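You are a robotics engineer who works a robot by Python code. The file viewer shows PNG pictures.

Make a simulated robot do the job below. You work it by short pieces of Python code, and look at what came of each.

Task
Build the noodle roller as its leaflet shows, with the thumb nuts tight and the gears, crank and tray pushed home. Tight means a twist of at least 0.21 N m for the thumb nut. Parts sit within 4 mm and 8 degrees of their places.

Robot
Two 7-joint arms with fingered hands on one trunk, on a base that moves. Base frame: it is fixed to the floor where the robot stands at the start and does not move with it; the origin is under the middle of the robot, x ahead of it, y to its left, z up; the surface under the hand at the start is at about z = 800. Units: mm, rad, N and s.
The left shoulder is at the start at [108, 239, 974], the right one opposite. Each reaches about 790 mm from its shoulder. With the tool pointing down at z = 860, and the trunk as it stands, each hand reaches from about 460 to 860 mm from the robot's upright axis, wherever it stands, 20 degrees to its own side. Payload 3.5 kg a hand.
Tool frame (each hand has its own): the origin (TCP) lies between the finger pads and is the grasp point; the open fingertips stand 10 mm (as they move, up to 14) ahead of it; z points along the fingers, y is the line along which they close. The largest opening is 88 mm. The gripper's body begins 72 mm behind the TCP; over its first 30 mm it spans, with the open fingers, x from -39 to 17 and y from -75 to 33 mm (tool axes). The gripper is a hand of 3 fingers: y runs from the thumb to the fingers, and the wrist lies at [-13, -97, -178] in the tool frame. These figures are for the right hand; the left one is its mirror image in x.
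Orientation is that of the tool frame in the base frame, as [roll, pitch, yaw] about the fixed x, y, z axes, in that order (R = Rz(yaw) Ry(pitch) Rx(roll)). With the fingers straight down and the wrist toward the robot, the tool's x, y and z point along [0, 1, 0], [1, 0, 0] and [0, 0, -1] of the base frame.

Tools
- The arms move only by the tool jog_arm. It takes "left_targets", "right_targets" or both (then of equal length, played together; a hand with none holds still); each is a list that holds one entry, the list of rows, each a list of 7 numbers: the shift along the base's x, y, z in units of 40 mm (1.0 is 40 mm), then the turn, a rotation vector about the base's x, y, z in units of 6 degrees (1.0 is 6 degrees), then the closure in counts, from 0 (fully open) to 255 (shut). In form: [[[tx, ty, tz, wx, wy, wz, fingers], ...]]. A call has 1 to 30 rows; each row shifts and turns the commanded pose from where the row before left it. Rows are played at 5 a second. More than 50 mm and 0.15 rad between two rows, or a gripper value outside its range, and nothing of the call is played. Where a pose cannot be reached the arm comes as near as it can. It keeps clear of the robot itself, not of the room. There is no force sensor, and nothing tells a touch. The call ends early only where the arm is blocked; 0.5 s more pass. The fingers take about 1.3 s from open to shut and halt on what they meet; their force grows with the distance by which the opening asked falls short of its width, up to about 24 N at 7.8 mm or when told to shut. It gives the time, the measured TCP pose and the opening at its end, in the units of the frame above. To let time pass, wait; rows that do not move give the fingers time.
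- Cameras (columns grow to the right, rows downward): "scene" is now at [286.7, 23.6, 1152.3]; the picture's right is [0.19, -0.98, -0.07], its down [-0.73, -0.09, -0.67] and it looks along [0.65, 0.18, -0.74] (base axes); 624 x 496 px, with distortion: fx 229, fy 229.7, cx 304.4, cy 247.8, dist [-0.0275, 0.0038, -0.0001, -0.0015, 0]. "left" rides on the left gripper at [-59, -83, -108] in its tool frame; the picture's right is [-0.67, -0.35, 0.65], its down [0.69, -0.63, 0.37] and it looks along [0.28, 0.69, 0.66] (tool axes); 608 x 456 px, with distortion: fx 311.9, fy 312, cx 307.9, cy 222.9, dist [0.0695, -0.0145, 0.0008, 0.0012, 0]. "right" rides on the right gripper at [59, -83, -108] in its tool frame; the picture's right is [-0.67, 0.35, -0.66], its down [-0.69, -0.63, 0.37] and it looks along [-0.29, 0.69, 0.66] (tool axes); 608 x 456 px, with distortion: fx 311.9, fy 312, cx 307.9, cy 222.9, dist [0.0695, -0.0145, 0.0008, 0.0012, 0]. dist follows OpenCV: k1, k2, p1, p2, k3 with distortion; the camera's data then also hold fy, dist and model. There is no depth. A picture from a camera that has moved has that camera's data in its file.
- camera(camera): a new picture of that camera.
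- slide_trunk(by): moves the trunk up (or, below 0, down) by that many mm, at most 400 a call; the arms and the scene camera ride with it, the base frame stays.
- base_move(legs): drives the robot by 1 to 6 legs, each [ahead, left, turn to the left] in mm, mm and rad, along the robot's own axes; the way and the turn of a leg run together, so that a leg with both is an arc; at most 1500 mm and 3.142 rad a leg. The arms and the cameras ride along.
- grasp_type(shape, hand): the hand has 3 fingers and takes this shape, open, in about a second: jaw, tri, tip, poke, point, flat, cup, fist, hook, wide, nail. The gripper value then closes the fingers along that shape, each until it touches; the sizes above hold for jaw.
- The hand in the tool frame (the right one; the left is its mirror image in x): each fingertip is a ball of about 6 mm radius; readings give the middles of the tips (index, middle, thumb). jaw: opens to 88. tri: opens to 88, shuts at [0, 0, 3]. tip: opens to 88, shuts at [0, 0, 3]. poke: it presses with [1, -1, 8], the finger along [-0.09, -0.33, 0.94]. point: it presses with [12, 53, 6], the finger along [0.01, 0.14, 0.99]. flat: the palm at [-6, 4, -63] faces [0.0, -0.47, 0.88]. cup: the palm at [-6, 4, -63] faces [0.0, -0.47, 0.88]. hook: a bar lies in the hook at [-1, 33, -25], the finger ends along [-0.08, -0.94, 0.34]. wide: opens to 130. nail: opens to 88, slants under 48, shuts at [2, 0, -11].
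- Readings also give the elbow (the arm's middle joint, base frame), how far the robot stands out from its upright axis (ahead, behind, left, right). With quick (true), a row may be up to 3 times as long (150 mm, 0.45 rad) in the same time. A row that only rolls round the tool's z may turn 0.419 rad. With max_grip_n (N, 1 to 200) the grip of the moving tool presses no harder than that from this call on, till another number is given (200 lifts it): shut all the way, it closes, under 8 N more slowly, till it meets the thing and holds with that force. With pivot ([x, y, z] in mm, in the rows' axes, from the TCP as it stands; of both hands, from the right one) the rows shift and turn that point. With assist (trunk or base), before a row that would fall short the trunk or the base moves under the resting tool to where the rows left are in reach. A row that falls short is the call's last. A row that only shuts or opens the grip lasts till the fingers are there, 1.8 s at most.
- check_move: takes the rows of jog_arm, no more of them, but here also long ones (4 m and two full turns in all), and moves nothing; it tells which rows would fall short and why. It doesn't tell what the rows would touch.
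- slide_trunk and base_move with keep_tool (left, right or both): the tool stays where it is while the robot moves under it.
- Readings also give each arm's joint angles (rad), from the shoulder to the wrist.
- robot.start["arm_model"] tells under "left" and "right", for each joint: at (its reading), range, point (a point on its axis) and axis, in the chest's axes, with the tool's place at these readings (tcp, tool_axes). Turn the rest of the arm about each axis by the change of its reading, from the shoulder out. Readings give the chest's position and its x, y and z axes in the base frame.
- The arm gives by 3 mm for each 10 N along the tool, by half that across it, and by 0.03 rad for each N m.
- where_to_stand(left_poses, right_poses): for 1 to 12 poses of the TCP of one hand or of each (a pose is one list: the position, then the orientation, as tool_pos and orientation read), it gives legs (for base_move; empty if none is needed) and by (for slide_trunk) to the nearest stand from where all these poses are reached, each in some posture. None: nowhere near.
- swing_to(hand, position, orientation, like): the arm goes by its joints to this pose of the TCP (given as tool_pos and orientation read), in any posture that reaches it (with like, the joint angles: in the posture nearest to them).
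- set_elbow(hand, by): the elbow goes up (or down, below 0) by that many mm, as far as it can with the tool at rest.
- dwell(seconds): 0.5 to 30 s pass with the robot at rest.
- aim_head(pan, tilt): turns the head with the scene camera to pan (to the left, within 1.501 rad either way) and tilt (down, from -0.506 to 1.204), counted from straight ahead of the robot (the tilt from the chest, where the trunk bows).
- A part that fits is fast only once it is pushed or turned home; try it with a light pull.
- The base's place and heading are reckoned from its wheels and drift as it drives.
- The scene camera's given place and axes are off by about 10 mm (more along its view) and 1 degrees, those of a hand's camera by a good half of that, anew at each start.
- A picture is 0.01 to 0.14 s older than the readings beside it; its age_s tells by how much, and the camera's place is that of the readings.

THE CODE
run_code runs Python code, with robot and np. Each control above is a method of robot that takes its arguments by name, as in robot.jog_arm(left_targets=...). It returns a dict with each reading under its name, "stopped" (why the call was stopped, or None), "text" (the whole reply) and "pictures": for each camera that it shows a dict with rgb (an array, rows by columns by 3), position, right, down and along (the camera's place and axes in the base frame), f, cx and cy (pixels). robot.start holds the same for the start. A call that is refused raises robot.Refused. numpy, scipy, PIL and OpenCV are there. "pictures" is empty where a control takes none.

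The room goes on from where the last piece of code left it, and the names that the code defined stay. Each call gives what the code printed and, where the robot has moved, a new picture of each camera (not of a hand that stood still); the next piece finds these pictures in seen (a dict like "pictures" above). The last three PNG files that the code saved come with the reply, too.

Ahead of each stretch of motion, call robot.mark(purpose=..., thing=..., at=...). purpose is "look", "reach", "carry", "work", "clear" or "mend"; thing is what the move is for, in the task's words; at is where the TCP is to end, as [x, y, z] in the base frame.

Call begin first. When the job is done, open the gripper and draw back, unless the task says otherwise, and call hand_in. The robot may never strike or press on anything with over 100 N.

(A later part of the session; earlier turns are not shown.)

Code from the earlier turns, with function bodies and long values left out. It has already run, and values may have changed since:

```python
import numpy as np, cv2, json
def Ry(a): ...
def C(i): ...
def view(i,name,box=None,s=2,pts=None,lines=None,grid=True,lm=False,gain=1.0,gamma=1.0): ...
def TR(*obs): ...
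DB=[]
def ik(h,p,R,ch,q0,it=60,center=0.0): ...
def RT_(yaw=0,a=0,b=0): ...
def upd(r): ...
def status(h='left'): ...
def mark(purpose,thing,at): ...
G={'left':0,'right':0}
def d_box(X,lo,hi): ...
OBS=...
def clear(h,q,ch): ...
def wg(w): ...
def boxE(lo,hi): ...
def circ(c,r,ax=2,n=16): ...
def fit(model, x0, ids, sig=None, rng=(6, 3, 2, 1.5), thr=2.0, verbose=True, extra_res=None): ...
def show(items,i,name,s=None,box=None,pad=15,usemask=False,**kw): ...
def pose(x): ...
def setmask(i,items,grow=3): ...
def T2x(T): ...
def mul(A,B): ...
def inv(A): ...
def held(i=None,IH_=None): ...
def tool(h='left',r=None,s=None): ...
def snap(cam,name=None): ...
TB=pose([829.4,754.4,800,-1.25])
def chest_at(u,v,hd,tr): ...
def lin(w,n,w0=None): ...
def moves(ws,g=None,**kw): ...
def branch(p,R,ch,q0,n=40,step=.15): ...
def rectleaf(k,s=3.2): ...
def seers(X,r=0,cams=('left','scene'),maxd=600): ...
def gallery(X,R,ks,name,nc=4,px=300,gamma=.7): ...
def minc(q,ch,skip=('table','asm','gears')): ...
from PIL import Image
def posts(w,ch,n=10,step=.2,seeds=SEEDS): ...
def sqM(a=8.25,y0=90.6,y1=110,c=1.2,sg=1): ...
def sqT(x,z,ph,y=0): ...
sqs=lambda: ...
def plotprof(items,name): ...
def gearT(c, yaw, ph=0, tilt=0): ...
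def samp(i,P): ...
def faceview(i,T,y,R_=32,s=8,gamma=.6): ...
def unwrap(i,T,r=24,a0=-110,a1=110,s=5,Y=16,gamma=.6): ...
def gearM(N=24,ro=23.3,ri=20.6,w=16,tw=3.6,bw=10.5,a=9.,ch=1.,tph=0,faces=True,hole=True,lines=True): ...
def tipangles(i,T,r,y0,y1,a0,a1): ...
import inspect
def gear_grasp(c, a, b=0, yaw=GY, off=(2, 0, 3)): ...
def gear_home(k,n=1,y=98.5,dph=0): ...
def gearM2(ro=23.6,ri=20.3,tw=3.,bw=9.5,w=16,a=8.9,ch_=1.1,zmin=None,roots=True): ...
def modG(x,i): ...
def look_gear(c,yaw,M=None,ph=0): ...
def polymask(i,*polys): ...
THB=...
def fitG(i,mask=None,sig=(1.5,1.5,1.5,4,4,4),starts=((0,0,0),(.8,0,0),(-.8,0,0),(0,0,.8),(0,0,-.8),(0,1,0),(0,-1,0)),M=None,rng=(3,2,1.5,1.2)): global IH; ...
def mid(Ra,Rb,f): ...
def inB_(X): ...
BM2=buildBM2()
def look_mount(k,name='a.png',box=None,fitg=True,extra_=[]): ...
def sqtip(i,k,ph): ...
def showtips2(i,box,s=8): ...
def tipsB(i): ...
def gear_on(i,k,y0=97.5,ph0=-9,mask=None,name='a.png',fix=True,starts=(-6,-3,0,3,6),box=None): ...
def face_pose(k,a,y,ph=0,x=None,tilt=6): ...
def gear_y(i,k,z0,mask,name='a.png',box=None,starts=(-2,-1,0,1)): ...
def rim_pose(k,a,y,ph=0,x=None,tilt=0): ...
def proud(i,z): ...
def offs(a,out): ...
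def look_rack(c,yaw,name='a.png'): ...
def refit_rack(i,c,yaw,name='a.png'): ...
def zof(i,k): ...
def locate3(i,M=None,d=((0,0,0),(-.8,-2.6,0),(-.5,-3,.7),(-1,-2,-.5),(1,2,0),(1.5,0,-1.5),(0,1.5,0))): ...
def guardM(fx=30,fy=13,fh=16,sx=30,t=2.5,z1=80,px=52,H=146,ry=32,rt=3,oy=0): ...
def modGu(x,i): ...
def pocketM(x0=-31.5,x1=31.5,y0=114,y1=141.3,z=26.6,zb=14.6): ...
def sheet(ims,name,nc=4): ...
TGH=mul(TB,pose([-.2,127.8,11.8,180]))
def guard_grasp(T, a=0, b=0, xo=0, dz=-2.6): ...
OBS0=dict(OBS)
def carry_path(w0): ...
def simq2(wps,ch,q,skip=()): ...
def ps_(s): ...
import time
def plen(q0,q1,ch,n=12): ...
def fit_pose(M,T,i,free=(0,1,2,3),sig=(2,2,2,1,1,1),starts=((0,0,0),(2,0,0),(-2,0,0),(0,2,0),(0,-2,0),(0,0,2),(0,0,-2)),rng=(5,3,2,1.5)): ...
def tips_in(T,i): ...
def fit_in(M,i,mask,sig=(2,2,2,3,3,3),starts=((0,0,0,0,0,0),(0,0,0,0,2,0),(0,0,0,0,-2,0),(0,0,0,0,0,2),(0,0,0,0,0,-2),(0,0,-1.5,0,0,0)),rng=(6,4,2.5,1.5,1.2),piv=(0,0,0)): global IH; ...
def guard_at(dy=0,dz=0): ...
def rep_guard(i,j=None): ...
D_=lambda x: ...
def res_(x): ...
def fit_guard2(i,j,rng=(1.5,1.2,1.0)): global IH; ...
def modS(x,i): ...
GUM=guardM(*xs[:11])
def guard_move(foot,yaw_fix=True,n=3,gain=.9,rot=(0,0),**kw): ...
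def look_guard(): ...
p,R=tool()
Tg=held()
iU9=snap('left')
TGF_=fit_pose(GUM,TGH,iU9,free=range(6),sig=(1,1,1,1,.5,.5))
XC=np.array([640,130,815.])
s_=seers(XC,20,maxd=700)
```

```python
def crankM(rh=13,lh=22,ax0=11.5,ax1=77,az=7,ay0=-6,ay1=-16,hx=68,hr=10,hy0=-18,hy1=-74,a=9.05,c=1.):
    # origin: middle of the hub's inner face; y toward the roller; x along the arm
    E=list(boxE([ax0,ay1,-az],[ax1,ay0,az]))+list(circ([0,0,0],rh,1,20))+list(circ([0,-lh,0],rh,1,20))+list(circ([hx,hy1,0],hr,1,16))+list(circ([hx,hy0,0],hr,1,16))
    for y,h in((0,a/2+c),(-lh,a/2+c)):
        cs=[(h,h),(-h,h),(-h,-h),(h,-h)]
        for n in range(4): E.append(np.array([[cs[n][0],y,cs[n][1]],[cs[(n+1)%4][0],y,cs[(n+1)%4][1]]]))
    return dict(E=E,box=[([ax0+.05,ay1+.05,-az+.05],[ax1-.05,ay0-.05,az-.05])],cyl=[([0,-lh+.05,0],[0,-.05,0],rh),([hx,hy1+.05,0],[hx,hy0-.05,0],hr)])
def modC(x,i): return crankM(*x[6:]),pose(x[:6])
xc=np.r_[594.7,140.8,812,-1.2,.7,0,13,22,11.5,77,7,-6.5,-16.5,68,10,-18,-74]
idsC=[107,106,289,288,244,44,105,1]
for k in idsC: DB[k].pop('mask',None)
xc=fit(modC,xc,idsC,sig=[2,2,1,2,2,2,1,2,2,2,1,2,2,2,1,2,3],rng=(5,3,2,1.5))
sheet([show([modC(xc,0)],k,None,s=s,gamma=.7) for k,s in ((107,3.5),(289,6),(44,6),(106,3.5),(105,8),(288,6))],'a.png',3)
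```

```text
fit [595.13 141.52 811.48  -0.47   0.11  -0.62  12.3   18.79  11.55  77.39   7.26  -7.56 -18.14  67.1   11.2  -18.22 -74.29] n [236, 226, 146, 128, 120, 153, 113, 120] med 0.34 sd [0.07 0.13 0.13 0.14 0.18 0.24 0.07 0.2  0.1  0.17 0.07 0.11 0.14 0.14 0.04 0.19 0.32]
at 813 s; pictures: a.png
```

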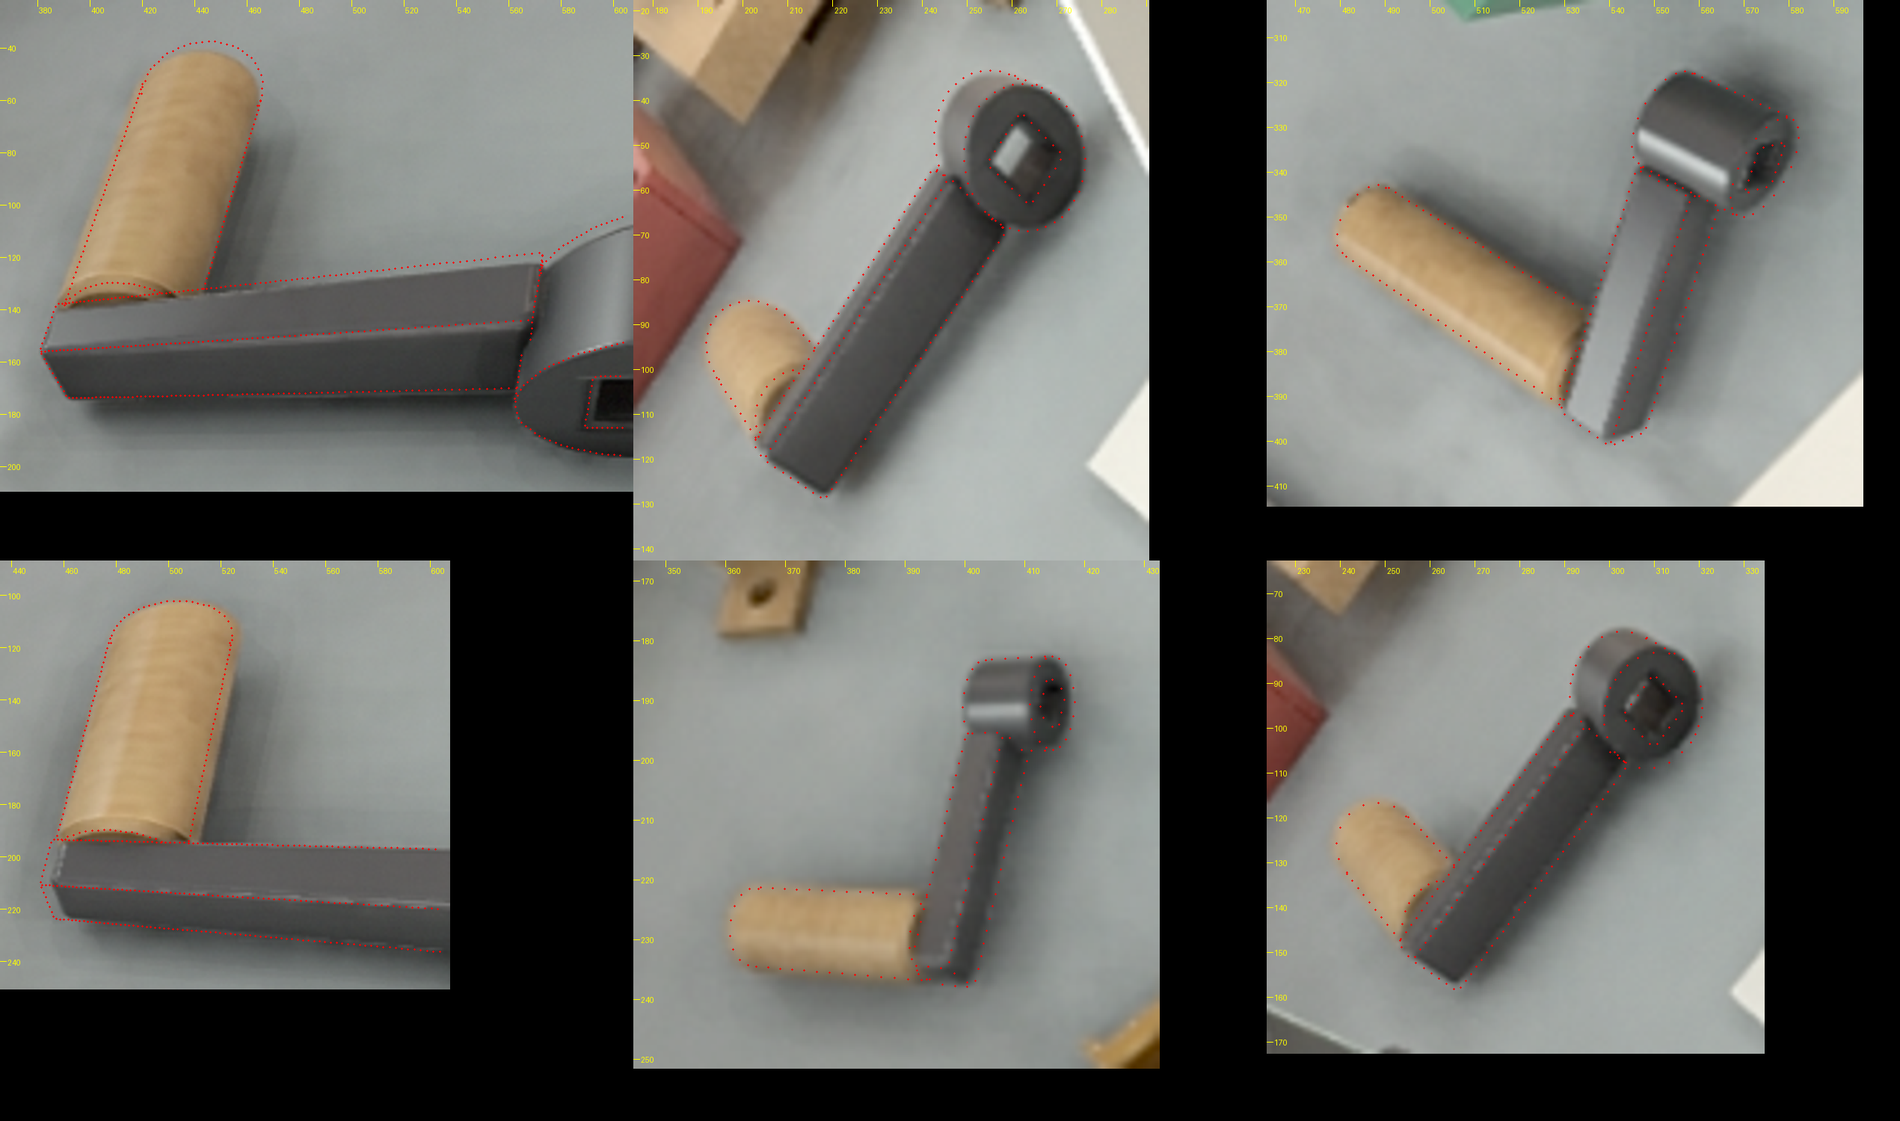

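```python
CM=crankM(12,18,11.3,77,7,-8,-18,67,11,-19,-74);TC=pose([595.1,141.3,811.7,-.5,.6,-.6])
XR=TB[0]+TB[1]@[0,-102,124.3];s_=[a for a in seers(XR,25,maxd=400) if a[1]>150];print([(float(a[0]),a[1]) for a in s_][:30])
gallery(XR,55,[a[1] for a in s_[:8]],'a.png',4,450)
ims=[]
for k in (102,26):
    im,_=rectleaf(k,s=4.5);ims.append(Image.fromarray(im).crop((0,880,1917,1380)))
sheet(ims,'b.png',1)
```

```text
[(0.47, 239), (0.47, 240), (0.48, 225), (0.48, 226), (0.48, 233), (0.48, 234), (0.48, 241), (0.49, 235), (0.5, 224), (0.5, 227), (0.5, 232), (0.51, 242), (0.51, 243), (0.53, 228), (0.53, 236), (0.55, 198), (0.56, 212), (0.56, 213), (0.56, 214), (0.56, 215), (0.56, 216), (0.56, 217), (0.56, 218), (0.56, 219), (0.56, 220), (0.56, 221), (0.56, 237), (0.57, 169), (0.57, 185), (0.57, 199)]
at 813 s; pictures: a.png, b.png
```

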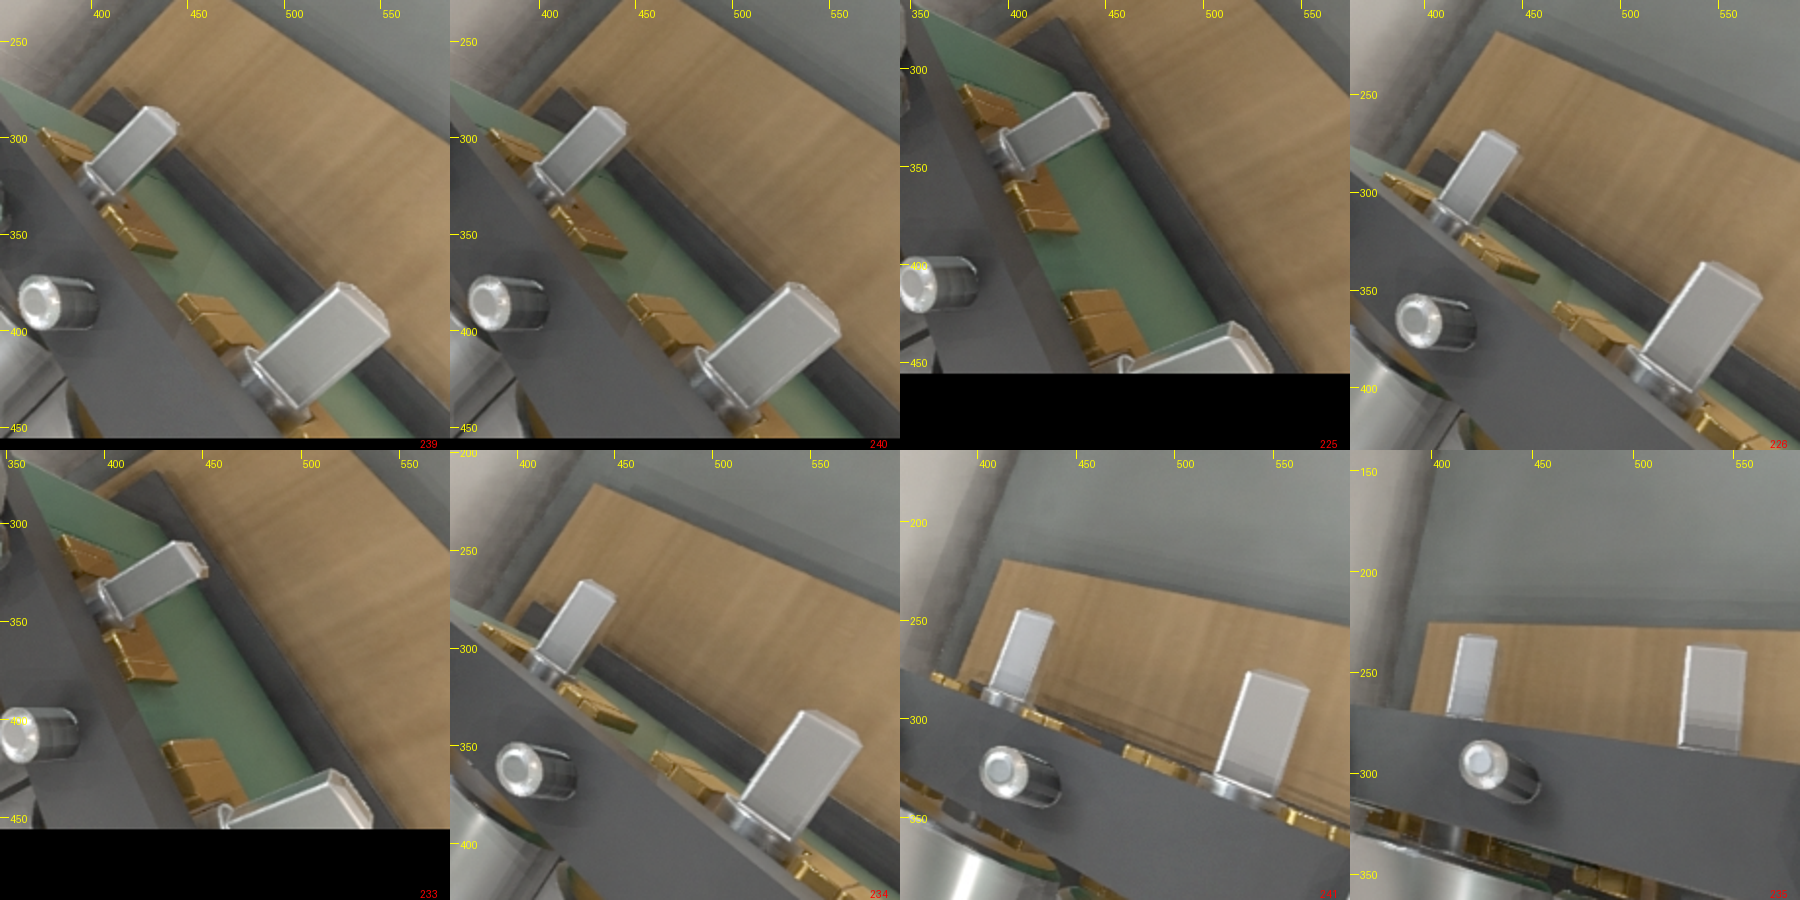

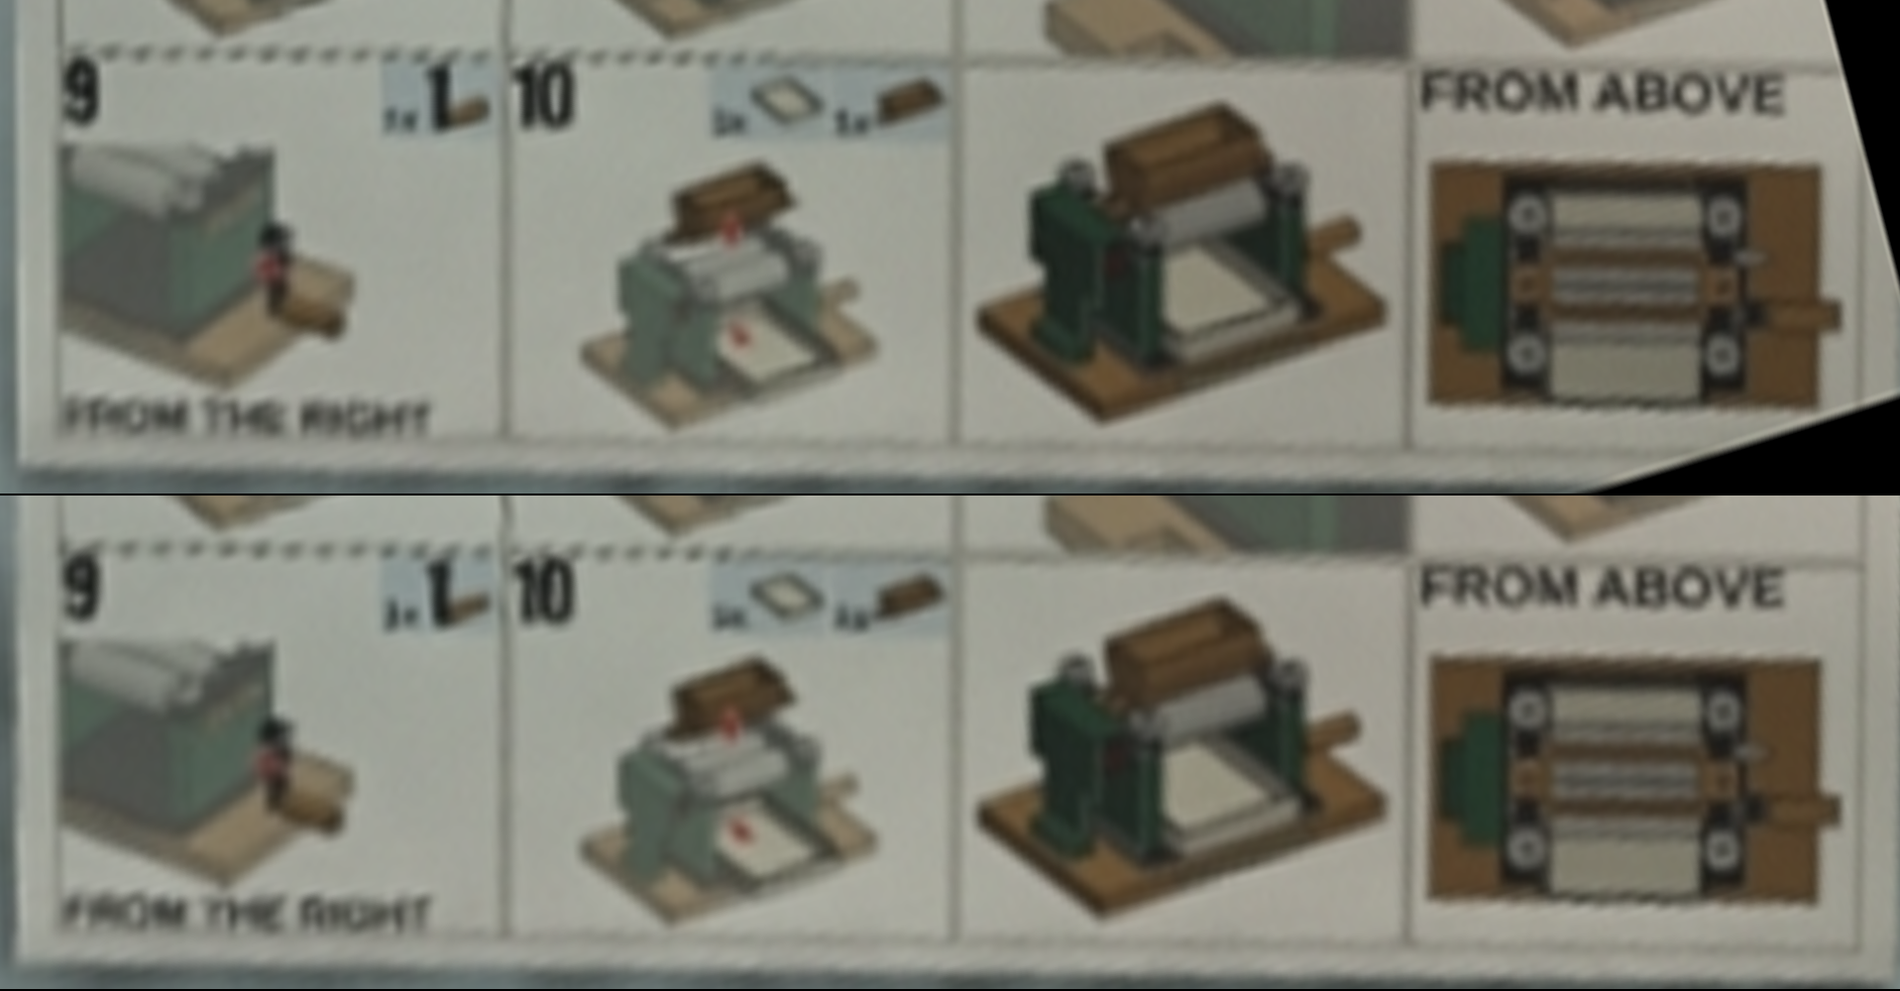

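```python
idsR=[239,226,241,225,234]
for k in idsR: setmask(k,[],0) if False else None
SQR={}
for nm,x0 in (('F',-22.7),('R',21.8)):
    def md(u,k):
        M=sqM(u[5],y0=u[4],y1=u[3],c=1.4,sg=-1);return M,sqT(*u[:3])
    u=fit(md,[x0,124.3,-10.5,109.5,89,8.15],idsR,sig=[.7,.3,2,2,.01,.2],rng=(4,2.5,1.5,1.2));SQR[nm]=u
it=[(sqM(u[5],y0=u[4],y1=u[3],c=1.4,sg=-1),sqT(*u[:3])) for u in SQR.values()]
sheet([show(it,k,None,s=4,gamma=.7) for k in (239,226,241,225)],'a.png',2)
```

```text
fit [-22.66 124.48 -11.03 110.11  89.     8.4 ] n [61, 84, 78, 65, 86] med 0.25 sd [0.02 0.13 0.27 0.03 0.01 0.04]
fit [ 21.46 124.46 -11.25 110.24  89.     8.38] n [38, 62, 55, 62, 61] med 0.31 sd [0.08 0.17 0.53 0.05 0.01 0.06]
at 813 s; pictures: a.png
```

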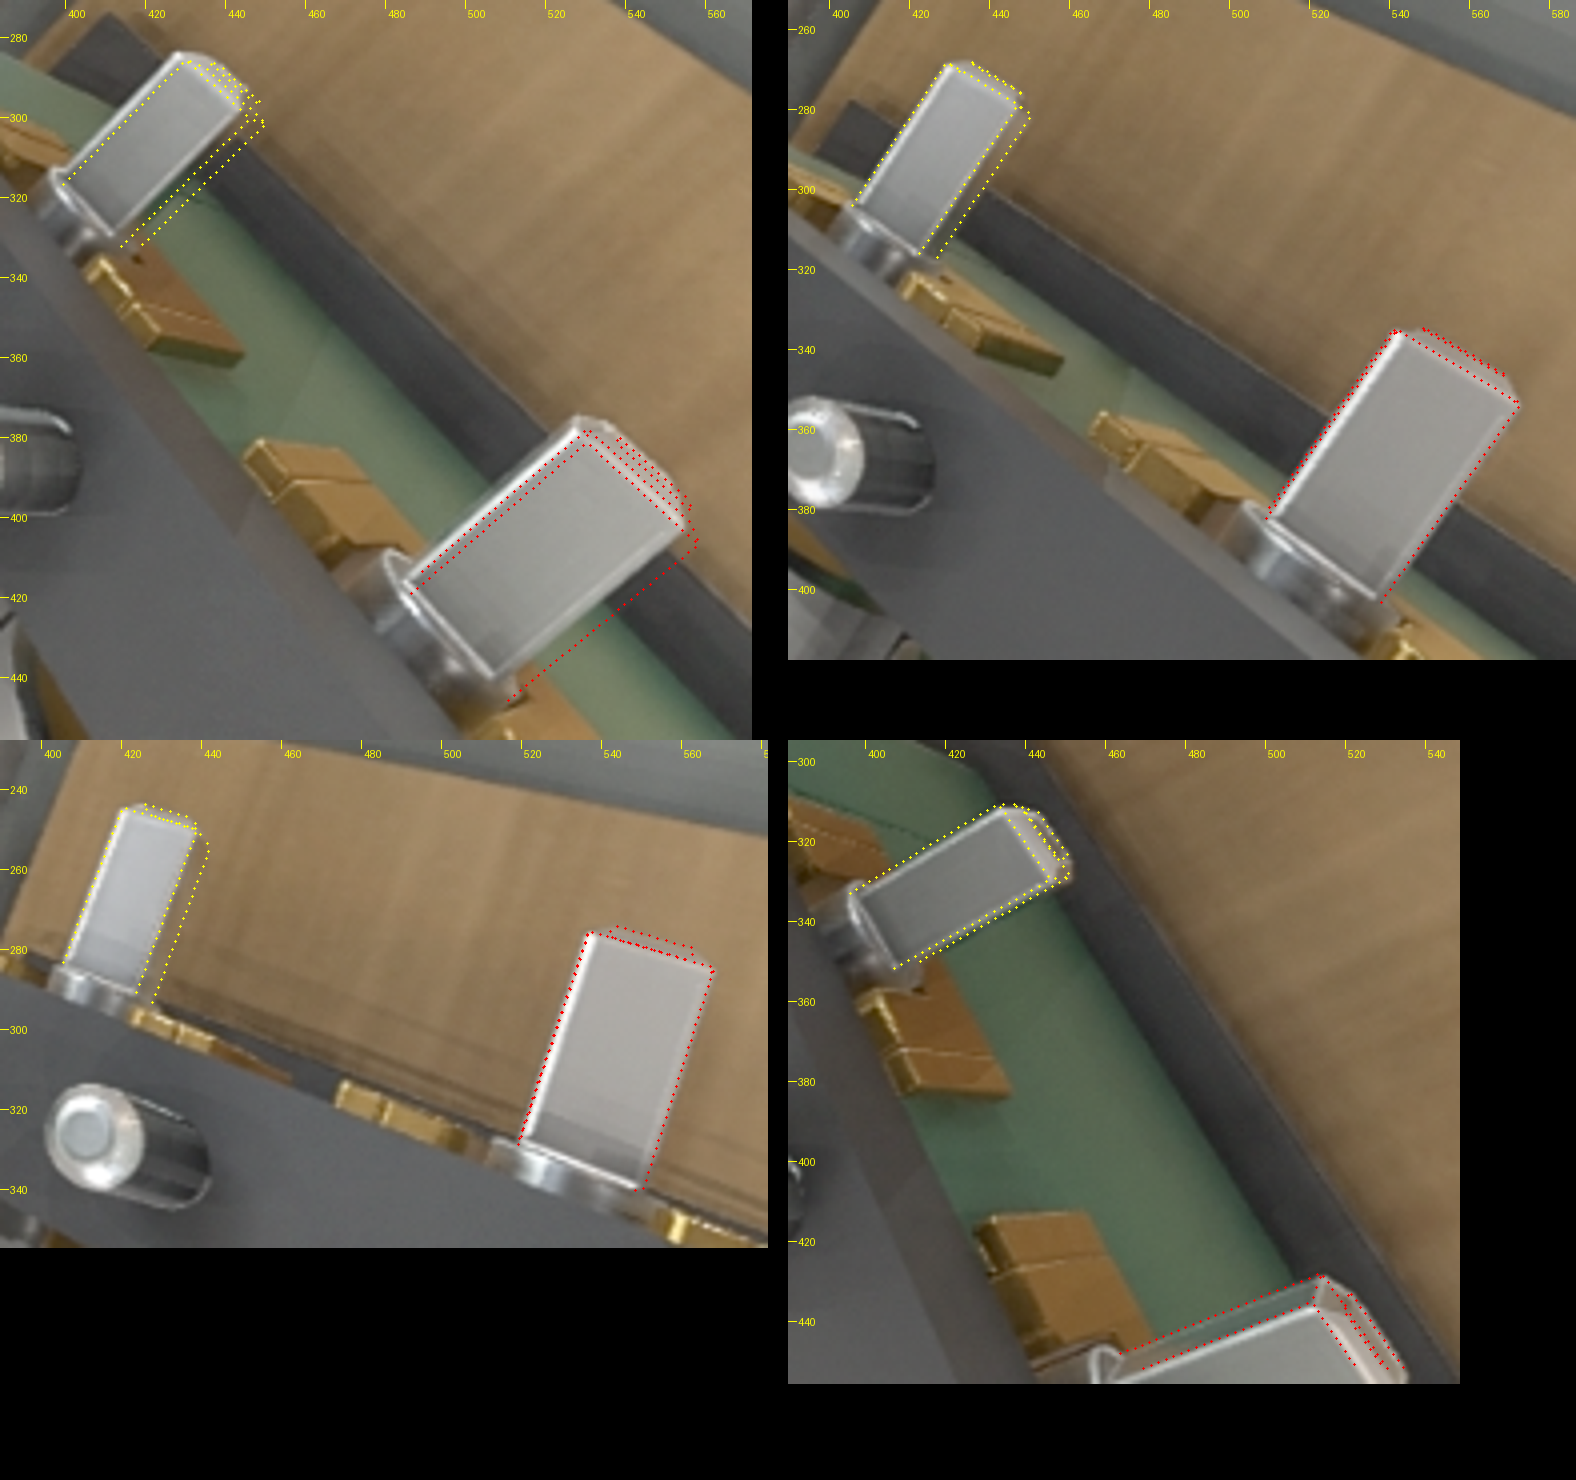

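```python
OBS['guard']=lambda P:np.full(len(P),999.) if np.ndim(P)>1 else 999.
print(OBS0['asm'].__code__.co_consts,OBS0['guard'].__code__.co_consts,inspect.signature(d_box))
def crank_at(th,y=-90.6,x=-22.9,z=124.3): return mul(TB,pose([x,y,z,0,th,0]))
def crank_grasp(T,a,b,yh=-50,dz=0):
    R=Ry(np.radians(b))@RT_(0,a,0);return mul(T,(np.array([67,yh,dz])-R@[1.5,0,3],R))
t0=time.time()
def bestp(w,c_,cmin=20,skip=('table','asm','gears','guard')):
    B=[b for b in posts(w,c_,n=8,step=.25) if minc(b[0],c_,skip)>=cmin]
    if not B: return None
    b=max(B,key=lambda b:min(b[2],.5)+minc(b[0],c_,skip)/400);return (b[0].round(2).tolist(),b[1].round().tolist(),round(float(b[2]),2),{k:v for k,v in clear('left',b[0],c_).items() if v<60 and k in('leaf','wall','sill','rib')})
for st_ in ((169.5,481,-54.5,-290),(170,400,-45,-290),(170,330,-35,-290),(170,250,-20,-290)):
    c_=chest_at(*st_);print(st_)
    for a_,b_,th in ((20,-12,45),(20,-12,78.7),(40,-14,78.7),(20,-26,78.7)):
        print('  ',a_,b_,th,'pick',bestp(crank_grasp(TC,a_,b_),c_));print('         mount',bestp(crank_grasp(crank_at(th),a_,b_),c_))
print(time.time()-t0)
```

```text
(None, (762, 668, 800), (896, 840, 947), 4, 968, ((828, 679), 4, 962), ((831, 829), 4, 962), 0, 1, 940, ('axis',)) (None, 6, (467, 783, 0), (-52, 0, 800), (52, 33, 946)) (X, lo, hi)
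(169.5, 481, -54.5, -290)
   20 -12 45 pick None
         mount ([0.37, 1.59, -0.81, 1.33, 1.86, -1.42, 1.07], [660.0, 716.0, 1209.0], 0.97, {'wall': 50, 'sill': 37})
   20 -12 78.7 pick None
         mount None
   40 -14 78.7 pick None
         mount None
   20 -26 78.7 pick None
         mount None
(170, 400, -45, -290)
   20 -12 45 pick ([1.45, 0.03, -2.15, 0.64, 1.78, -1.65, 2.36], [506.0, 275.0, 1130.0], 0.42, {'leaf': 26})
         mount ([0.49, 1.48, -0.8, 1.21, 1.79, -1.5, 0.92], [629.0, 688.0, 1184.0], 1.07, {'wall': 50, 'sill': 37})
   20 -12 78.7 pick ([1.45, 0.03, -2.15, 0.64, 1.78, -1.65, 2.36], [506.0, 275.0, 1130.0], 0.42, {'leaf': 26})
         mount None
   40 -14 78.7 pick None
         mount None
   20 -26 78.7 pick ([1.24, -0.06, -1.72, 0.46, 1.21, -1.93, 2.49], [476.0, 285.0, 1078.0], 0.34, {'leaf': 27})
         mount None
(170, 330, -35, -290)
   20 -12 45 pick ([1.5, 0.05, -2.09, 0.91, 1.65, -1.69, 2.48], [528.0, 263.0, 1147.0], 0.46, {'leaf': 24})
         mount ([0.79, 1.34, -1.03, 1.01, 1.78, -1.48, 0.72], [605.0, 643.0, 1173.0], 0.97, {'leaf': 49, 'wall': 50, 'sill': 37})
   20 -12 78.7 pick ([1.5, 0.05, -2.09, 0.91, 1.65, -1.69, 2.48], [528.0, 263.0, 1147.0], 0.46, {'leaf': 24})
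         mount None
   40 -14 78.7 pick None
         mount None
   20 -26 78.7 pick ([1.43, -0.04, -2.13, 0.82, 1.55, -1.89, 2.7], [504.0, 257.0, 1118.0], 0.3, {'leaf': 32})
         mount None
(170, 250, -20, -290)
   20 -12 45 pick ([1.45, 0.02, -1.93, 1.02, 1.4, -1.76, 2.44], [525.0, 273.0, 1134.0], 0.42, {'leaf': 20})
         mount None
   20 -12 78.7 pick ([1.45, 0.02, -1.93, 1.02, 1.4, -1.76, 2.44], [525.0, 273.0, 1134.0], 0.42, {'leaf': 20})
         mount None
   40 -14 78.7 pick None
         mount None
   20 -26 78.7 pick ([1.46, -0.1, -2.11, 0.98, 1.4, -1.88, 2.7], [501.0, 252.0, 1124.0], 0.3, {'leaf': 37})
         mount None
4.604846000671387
at 813 s; pictures: none, as the robot has not moved
```

```python
XT=np.array([845,105,815.]);XH=np.array([500,40,830.])
st_=seers(XT,10,maxd=800);sh_=seers(XH,10,maxd=800)
print([(float(a[0]),a[1]) for a in st_][:24]);print([(float(a[0]),a[1]) for a in sh_][:24])
def pickviews(s_,n,dmin=25):
    o=[]
    for a in s_:
        if all(np.linalg.norm(C(a[1])['position']-C(k)['position'])>dmin for k in o): o.append(a[1])
    return o[:n]
kt=pickviews(st_,8);kh=pickviews(sh_,8)
gallery(XT,125,kt,'a.png',4,470);gallery(XH,115,kh,'b.png',4,470)
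```

```text
[(0.93, 107), (0.93, 108), (1.31, 109), (1.47, 164), (1.6, 105), (1.75, 171), (1.75, 172), (1.81, 170), (2.03, 51), (2.09, 1), (2.19, 42), (2.23, 74), (2.23, 114), (2.24, 72), (2.24, 73), (2.24, 113), (2.24, 115), (2.24, 212), (2.24, 213), (2.24, 214), (2.24, 215), (2.24, 216), (2.24, 217), (2.24, 218)]
[(0.81, 48), (1.4, 44), (1.7, 0), (1.71, 51), (1.77, 3), (1.85, 204), (1.95, 105), (2.43, 45), (2.43, 47), (2.43, 49), (3.21, 133), (3.21, 160), (3.25, 104), (3.42, 120)]
at 813 s; pictures: a.png, b.png
```

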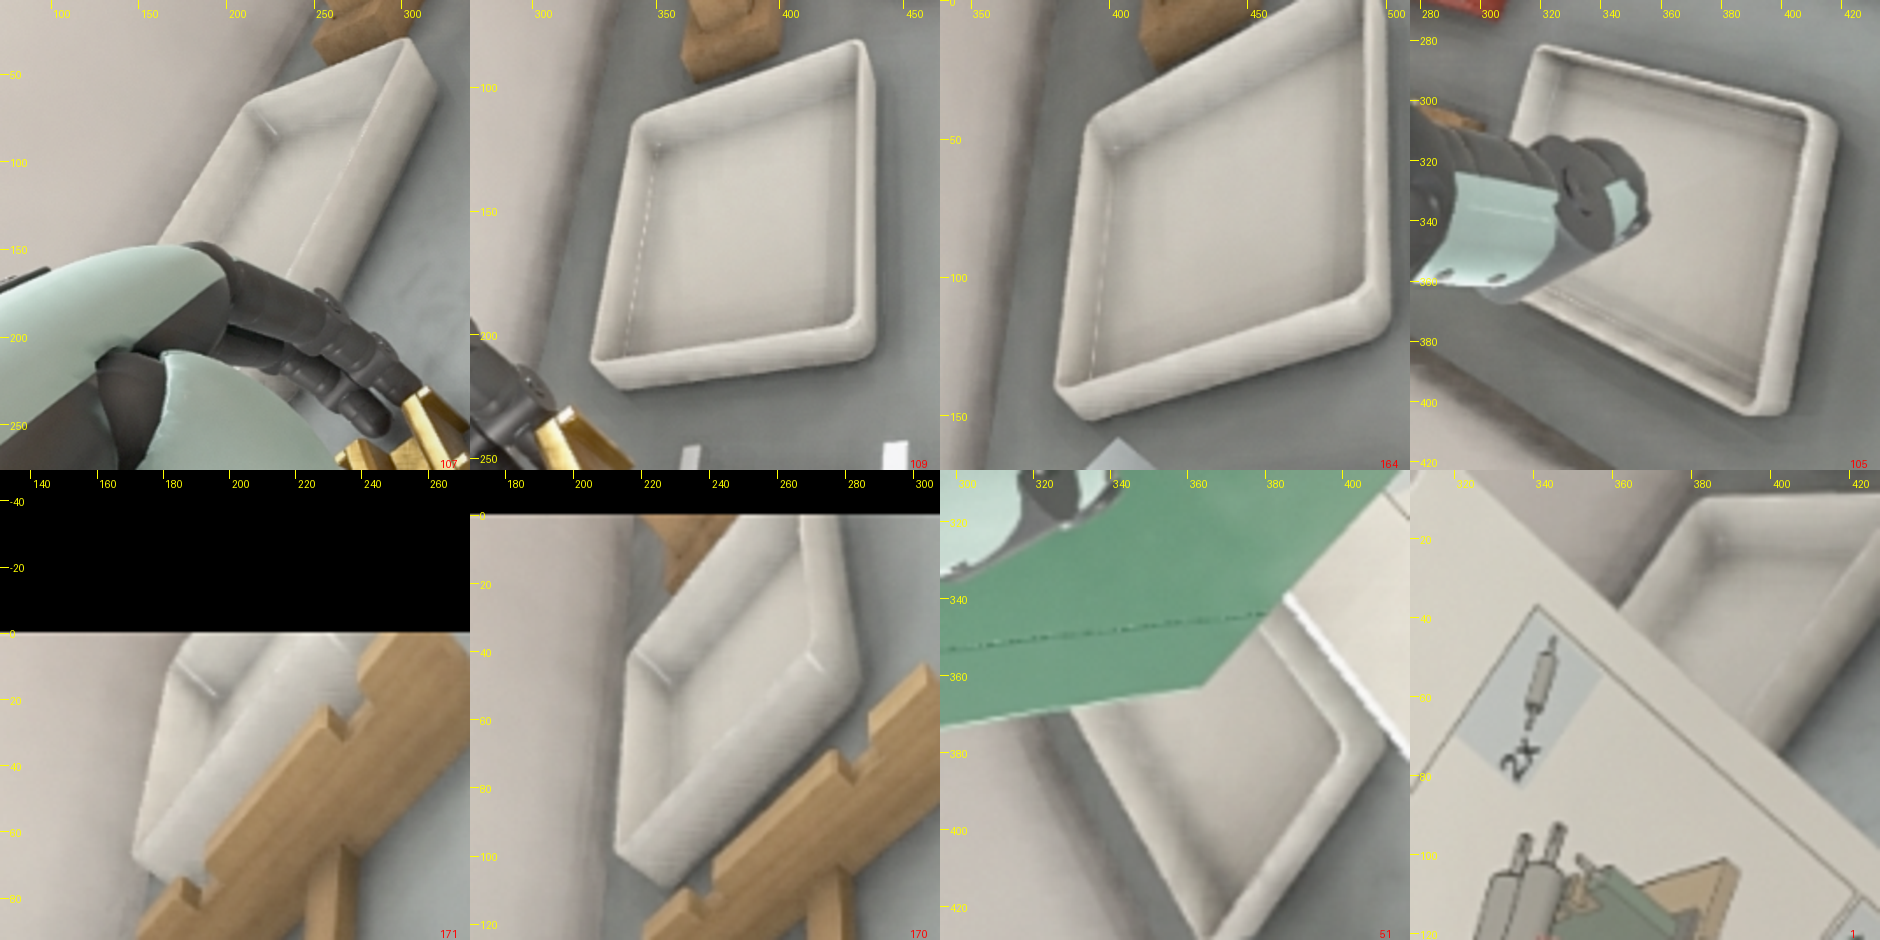

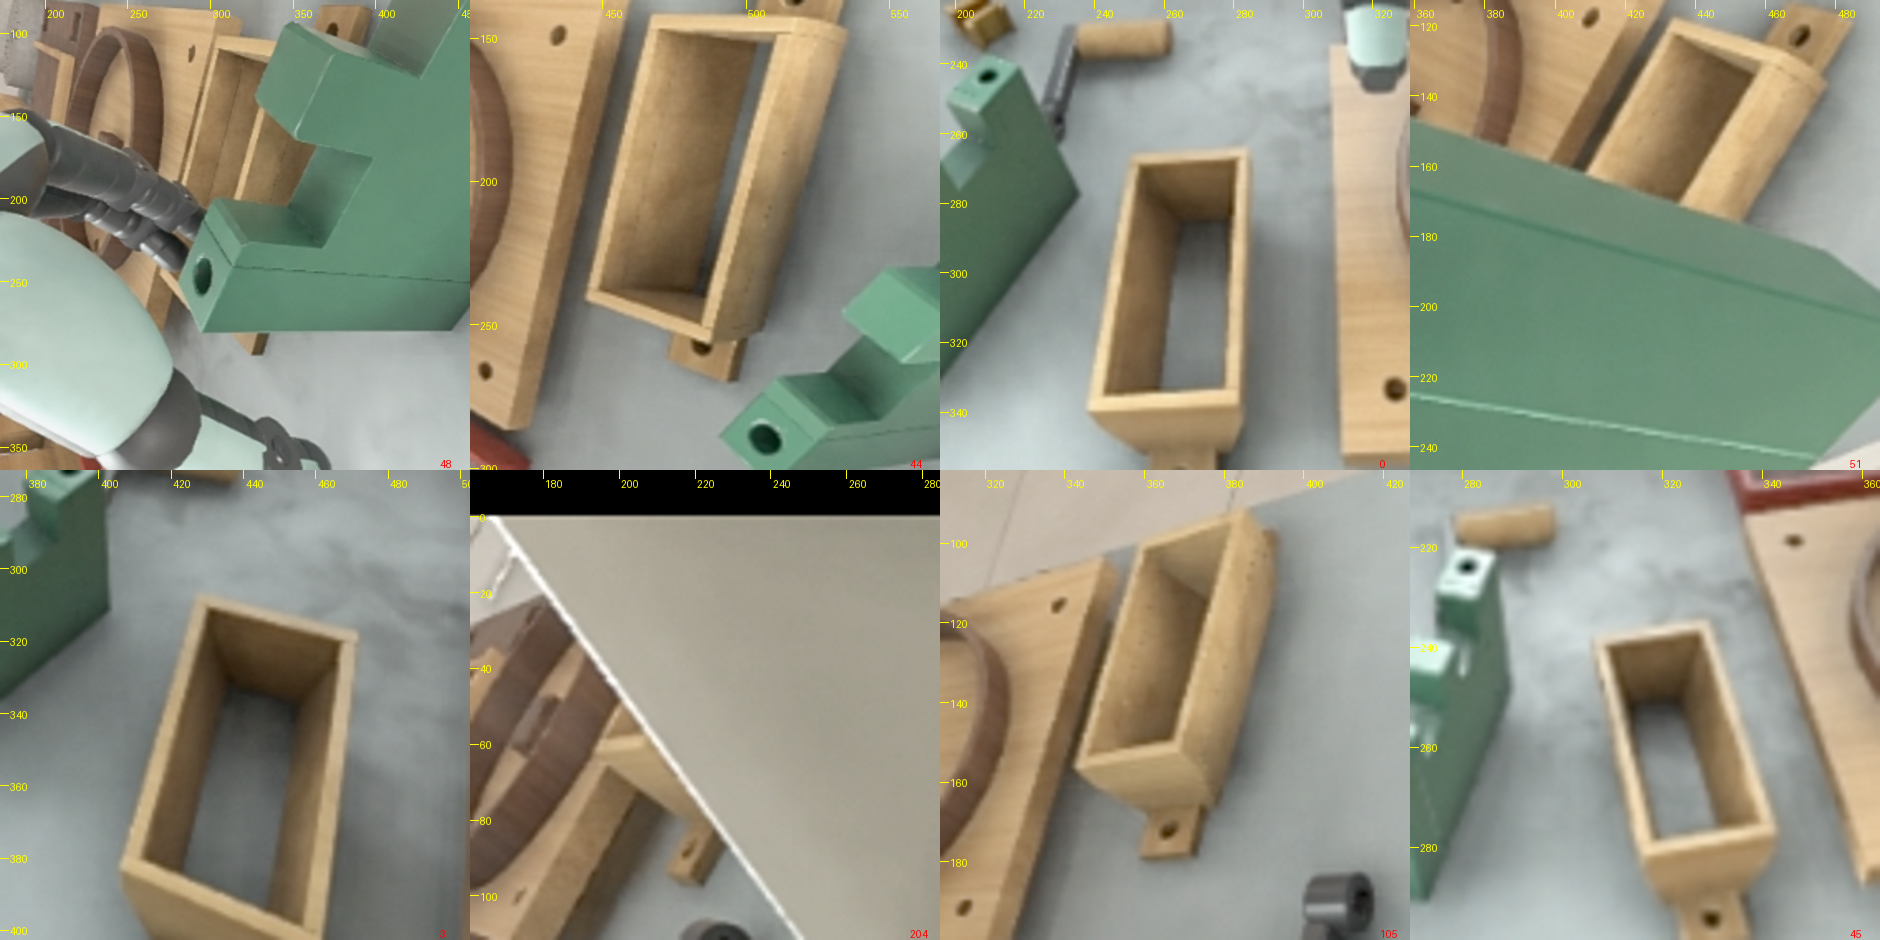

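```python
def t3(n,*o):
    X,r_=TR(*o);print(n,X.round(1),[np.abs(a).max().round(1) for a in r_]);return X
t3('tray rim far-wall-right',(109,340,113),(164,392,43),(107,210,68))
t3('tray rim near-right',(109,433,80),(107,302,30),(105,320,281))
t3('tray rim near-left',(109,431,195),(164,493,103),(105,410,103+200))
t3('tray rim wall-left',(109,323,211),(164,379,140),(105,392,403))
t3('tray bottom wall-left',(109,335,222),(164,390,152))
t3('hopper rim far-left',(44,492,255),(0,251,267),(105,368,150),(45,306,238))
t3('hopper rim far-right',(44,444,241),(0,284,265),(105,343,156),(45,329,235))
t3('hopper rim near-left',(44,516,143),(0,239,339),(105,385,91),(45,316,281))
t3('hopper rim near-right',(44,467,142),(0,283,337),(105,360,101),(45,342,277))
t3('ear far hole',(44,484,258),(105,366,172),(204,217,88))
t3('ear near hole',(44,517,136),(45,329.5,294),(51,469,122))
sheet([view(44,None,[430,120,550,285],6,gamma=.7),view(109,None,[310,70,450,235],6,gamma=.7)],'a.png',2)
```

```text
tray rim far-wall-right [892.8  15.1 827.6] [np.float64(1.3), np.float64(1.2), np.float64(2.0)]
tray rim near-right [768.1  18.  829.9] [np.float64(0.8), np.float64(3.0), np.float64(0.6)]
tray rim near-left [768.8 180.8 830.7] [np.float64(0.6), np.float64(0.5), np.float64(0.2)]
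tray rim wall-left [887.2 184.5 836.6] [np.float64(0.2), np.float64(0.1), np.float64(0.0)]
tray bottom wall-left [890.9 179.4 801.5] [np.float64(0.1), np.float64(0.1)]
hopper rim far-left [534.4  63.7 849.9] [np.float64(4.5), np.float64(1.3), np.float64(1.1), np.float64(0.6)]
hopper rim far-right [536.1   5.8 849.1] [np.float64(0.7), np.float64(0.3), np.float64(0.2), np.float64(0.1)]
hopper rim near-left [412.9  61.8 849.7] [np.float64(0.5), np.float64(0.8), np.float64(0.3), np.float64(0.5)]
hopper rim near-right [413.7   4.1 846.6] [np.float64(1.0), np.float64(1.4), np.float64(0.8), np.float64(0.8)]
ear far hole [551.6  36.3 810.7] [np.float64(0.8), np.float64(0.3), np.float64(0.8)]
ear near hole [400.5  34.  807.6] [np.float64(0.5), np.float64(0.3), np.float64(0.4)]
at 813 s; pictures: a.png
```

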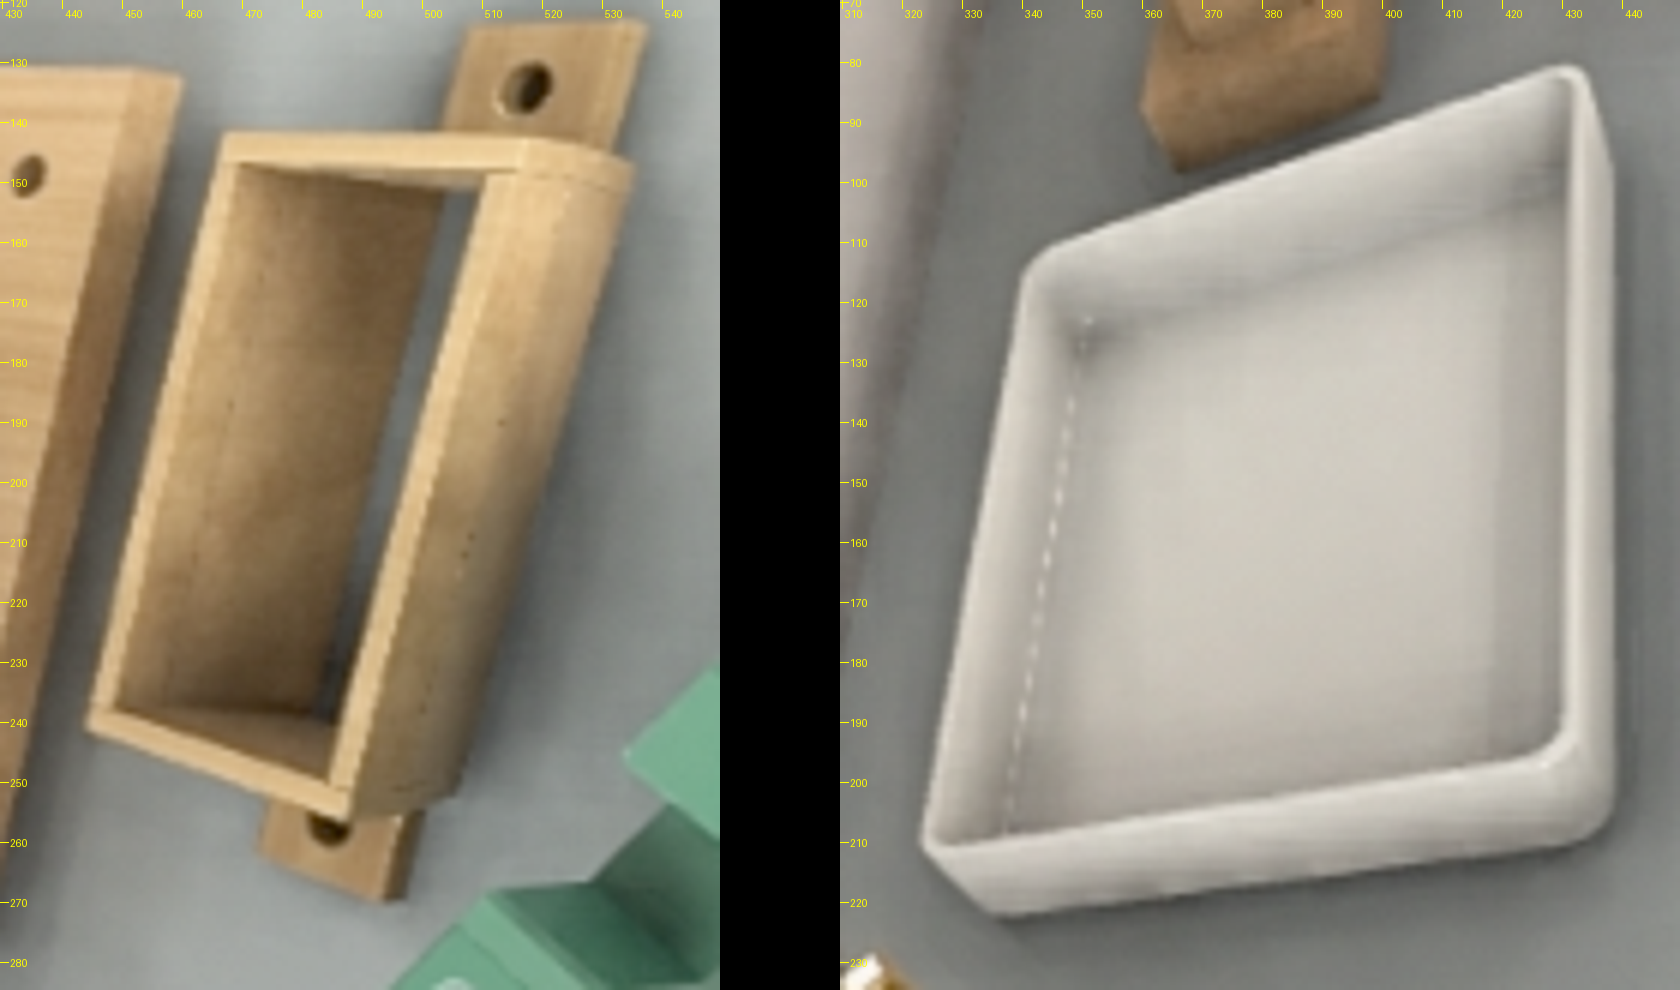

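```python
t0=time.time()
SKIP=('table','asm','gears','guard')
def bestq(w,c_,q0,n=10,step=.2,cap=.45):
    q,e=ik('left',np.array(w[0],float),w[1],c_,np.array(q0,float),it=80)
    if e>.5: return None
    B=[(min(b[2],cap)/cap*.5+min(minc(b[0],c_,SKIP),60)/60,b) for b in branch(*w,c_,q,n,step)]
    s,b=max(B,key=lambda a:a[0]);return (round(s,2),b[0].round(2).tolist(),b[1].round().tolist(),round(float(b[2]),2),minc(b[0],c_,SKIP))
qP0=[1.5,0.05,-2.09,0.91,1.65,-1.69,2.48];qM0=[0.49,1.48,-0.8,1.21,1.79,-1.5,0.92]
out=[]
for v_ in (300,350,400):
  for hd in (-35,-45,-55):
    for tr in (-290,-240,-190):
      c_=chest_at(170,v_,hd,tr)
      a=bestq(crank_grasp(TC,8,-8,-54),c_,qP0);b=bestq(crank_grasp(crank_at(45),8,-8,-54),c_,qM0)
      if a and b: out.append((min(a[0],b[0]),(v_,hd,tr),a,b))
for o in sorted(out,key=lambda a:-a[0])[:10]: print(o[1]);print('   ',o[2]);print('   ',o[3])
print(time.time()-t0)
```

```text
(300, -35, -290)
    (np.float64(0.89), [1.81, 0.05, -2.55, 1.31, 1.68, -1.08, 2.71], [524.0, 215.0, 1229.0], 0.02, 52)
    (0.85, [0.7, 1.26, -0.75, 0.72, 1.9, -1.59, 0.54], [603.0, 607.0, 1150.0], 0.68, 21)
(300, -35, -240)
    (np.float64(0.96), [2.05, 0.11, -2.54, 1.53, 1.72, -1.06, 2.76], [528.0, 204.0, 1235.0], 0.02, 56)
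    (0.85, [0.75, 1.48, -0.87, 0.95, 2.08, -1.6, 0.63], [605.0, 631.0, 1146.0], 0.78, 21)
(300, -35, -190)
    (np.float64(0.99), [2.28, 0.16, -2.55, 1.7, 1.77, -1.03, 2.76], [525.0, 200.0, 1237.0], 0.02, 58)
    (0.85, [0.95, 1.68, -1.12, 1.09, 2.25, -1.58, 0.64], [605.0, 636.0, 1146.0], 0.61, 21)
(300, -45, -290)
    (np.float64(0.97), [1.78, 0.27, -2.53, 1.51, 1.58, -1.16, 2.91], [557.0, 188.0, 1242.0], 0.03, 56)
    (0.85, [0.31, 1.51, -0.71, 0.89, 2.13, -1.4, 0.5], [615.0, 611.0, 1184.0], 0.74, 21)
(300, -45, -240)
    (np.float64(1.01), [2.01, 0.33, -2.55, 1.72, 1.61, -1.16, 2.95], [564.0, 180.0, 1245.0], 0.02, 59)
    (0.85, [0.22, 1.71, -0.67, 1.05, 2.29, -1.38, 0.51], [615.0, 615.0, 1185.0], 0.57, 21)
(300, -45, -190)
    (np.float64(0.98), [2.22, 0.42, -2.54, 1.89, 1.65, -1.18, 2.96], [569.0, 183.0, 1244.0], 0.03, 57)
    (0.85, [-0.41, 1.83, -0.0, 1.1, 2.4, -1.43, 0.5], [610.0, 613.0, 1171.0], 0.46, 21)
(350, -45, -240)
    (np.float64(0.86), [1.99, 0.23, -2.55, 1.51, 1.77, -1.12, 2.77], [541.0, 211.0, 1232.0], 0.02, 50)
    (0.85, [0.32, 1.69, -0.68, 1.15, 2.2, -1.43, 0.69], [621.0, 658.0, 1182.0], 0.66, 21)
(350, -45, -190)
    (np.float64(0.86), [2.22, 0.3, -2.55, 1.69, 1.81, -1.13, 2.79], [544.0, 210.0, 1232.0], 0.02, 50)
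    (0.85, [0.24, 1.9, -0.66, 1.25, 2.4, -1.38, 0.62], [620.0, 647.0, 1185.0], 0.47, 21)
(350, -55, -290)
    (np.float64(0.94), [1.75, 0.37, -2.55, 1.5, 1.64, -1.17, 2.91], [562.0, 191.0, 1241.0], 0.02, 55)
    (0.85, [-0.05, 1.71, -0.73, 1.08, 2.37, -1.12, 0.47], [641.0, 619.0, 1234.0], 0.49, 21)
(350, -35, -190)
    (np.float64(0.84), [2.25, 0.06, -2.54, 1.47, 1.96, -1.04, 2.58], [508.0, 232.0, 1217.0], 0.02, 49)
    (0.85, [1.14, 1.65, -1.29, 1.19, 2.24, -1.57, 0.77], [615.0, 673.0, 1152.0], 0.63, 21)
3.8701841831207275
at 813 s; pictures: none, as the robot has not moved
```

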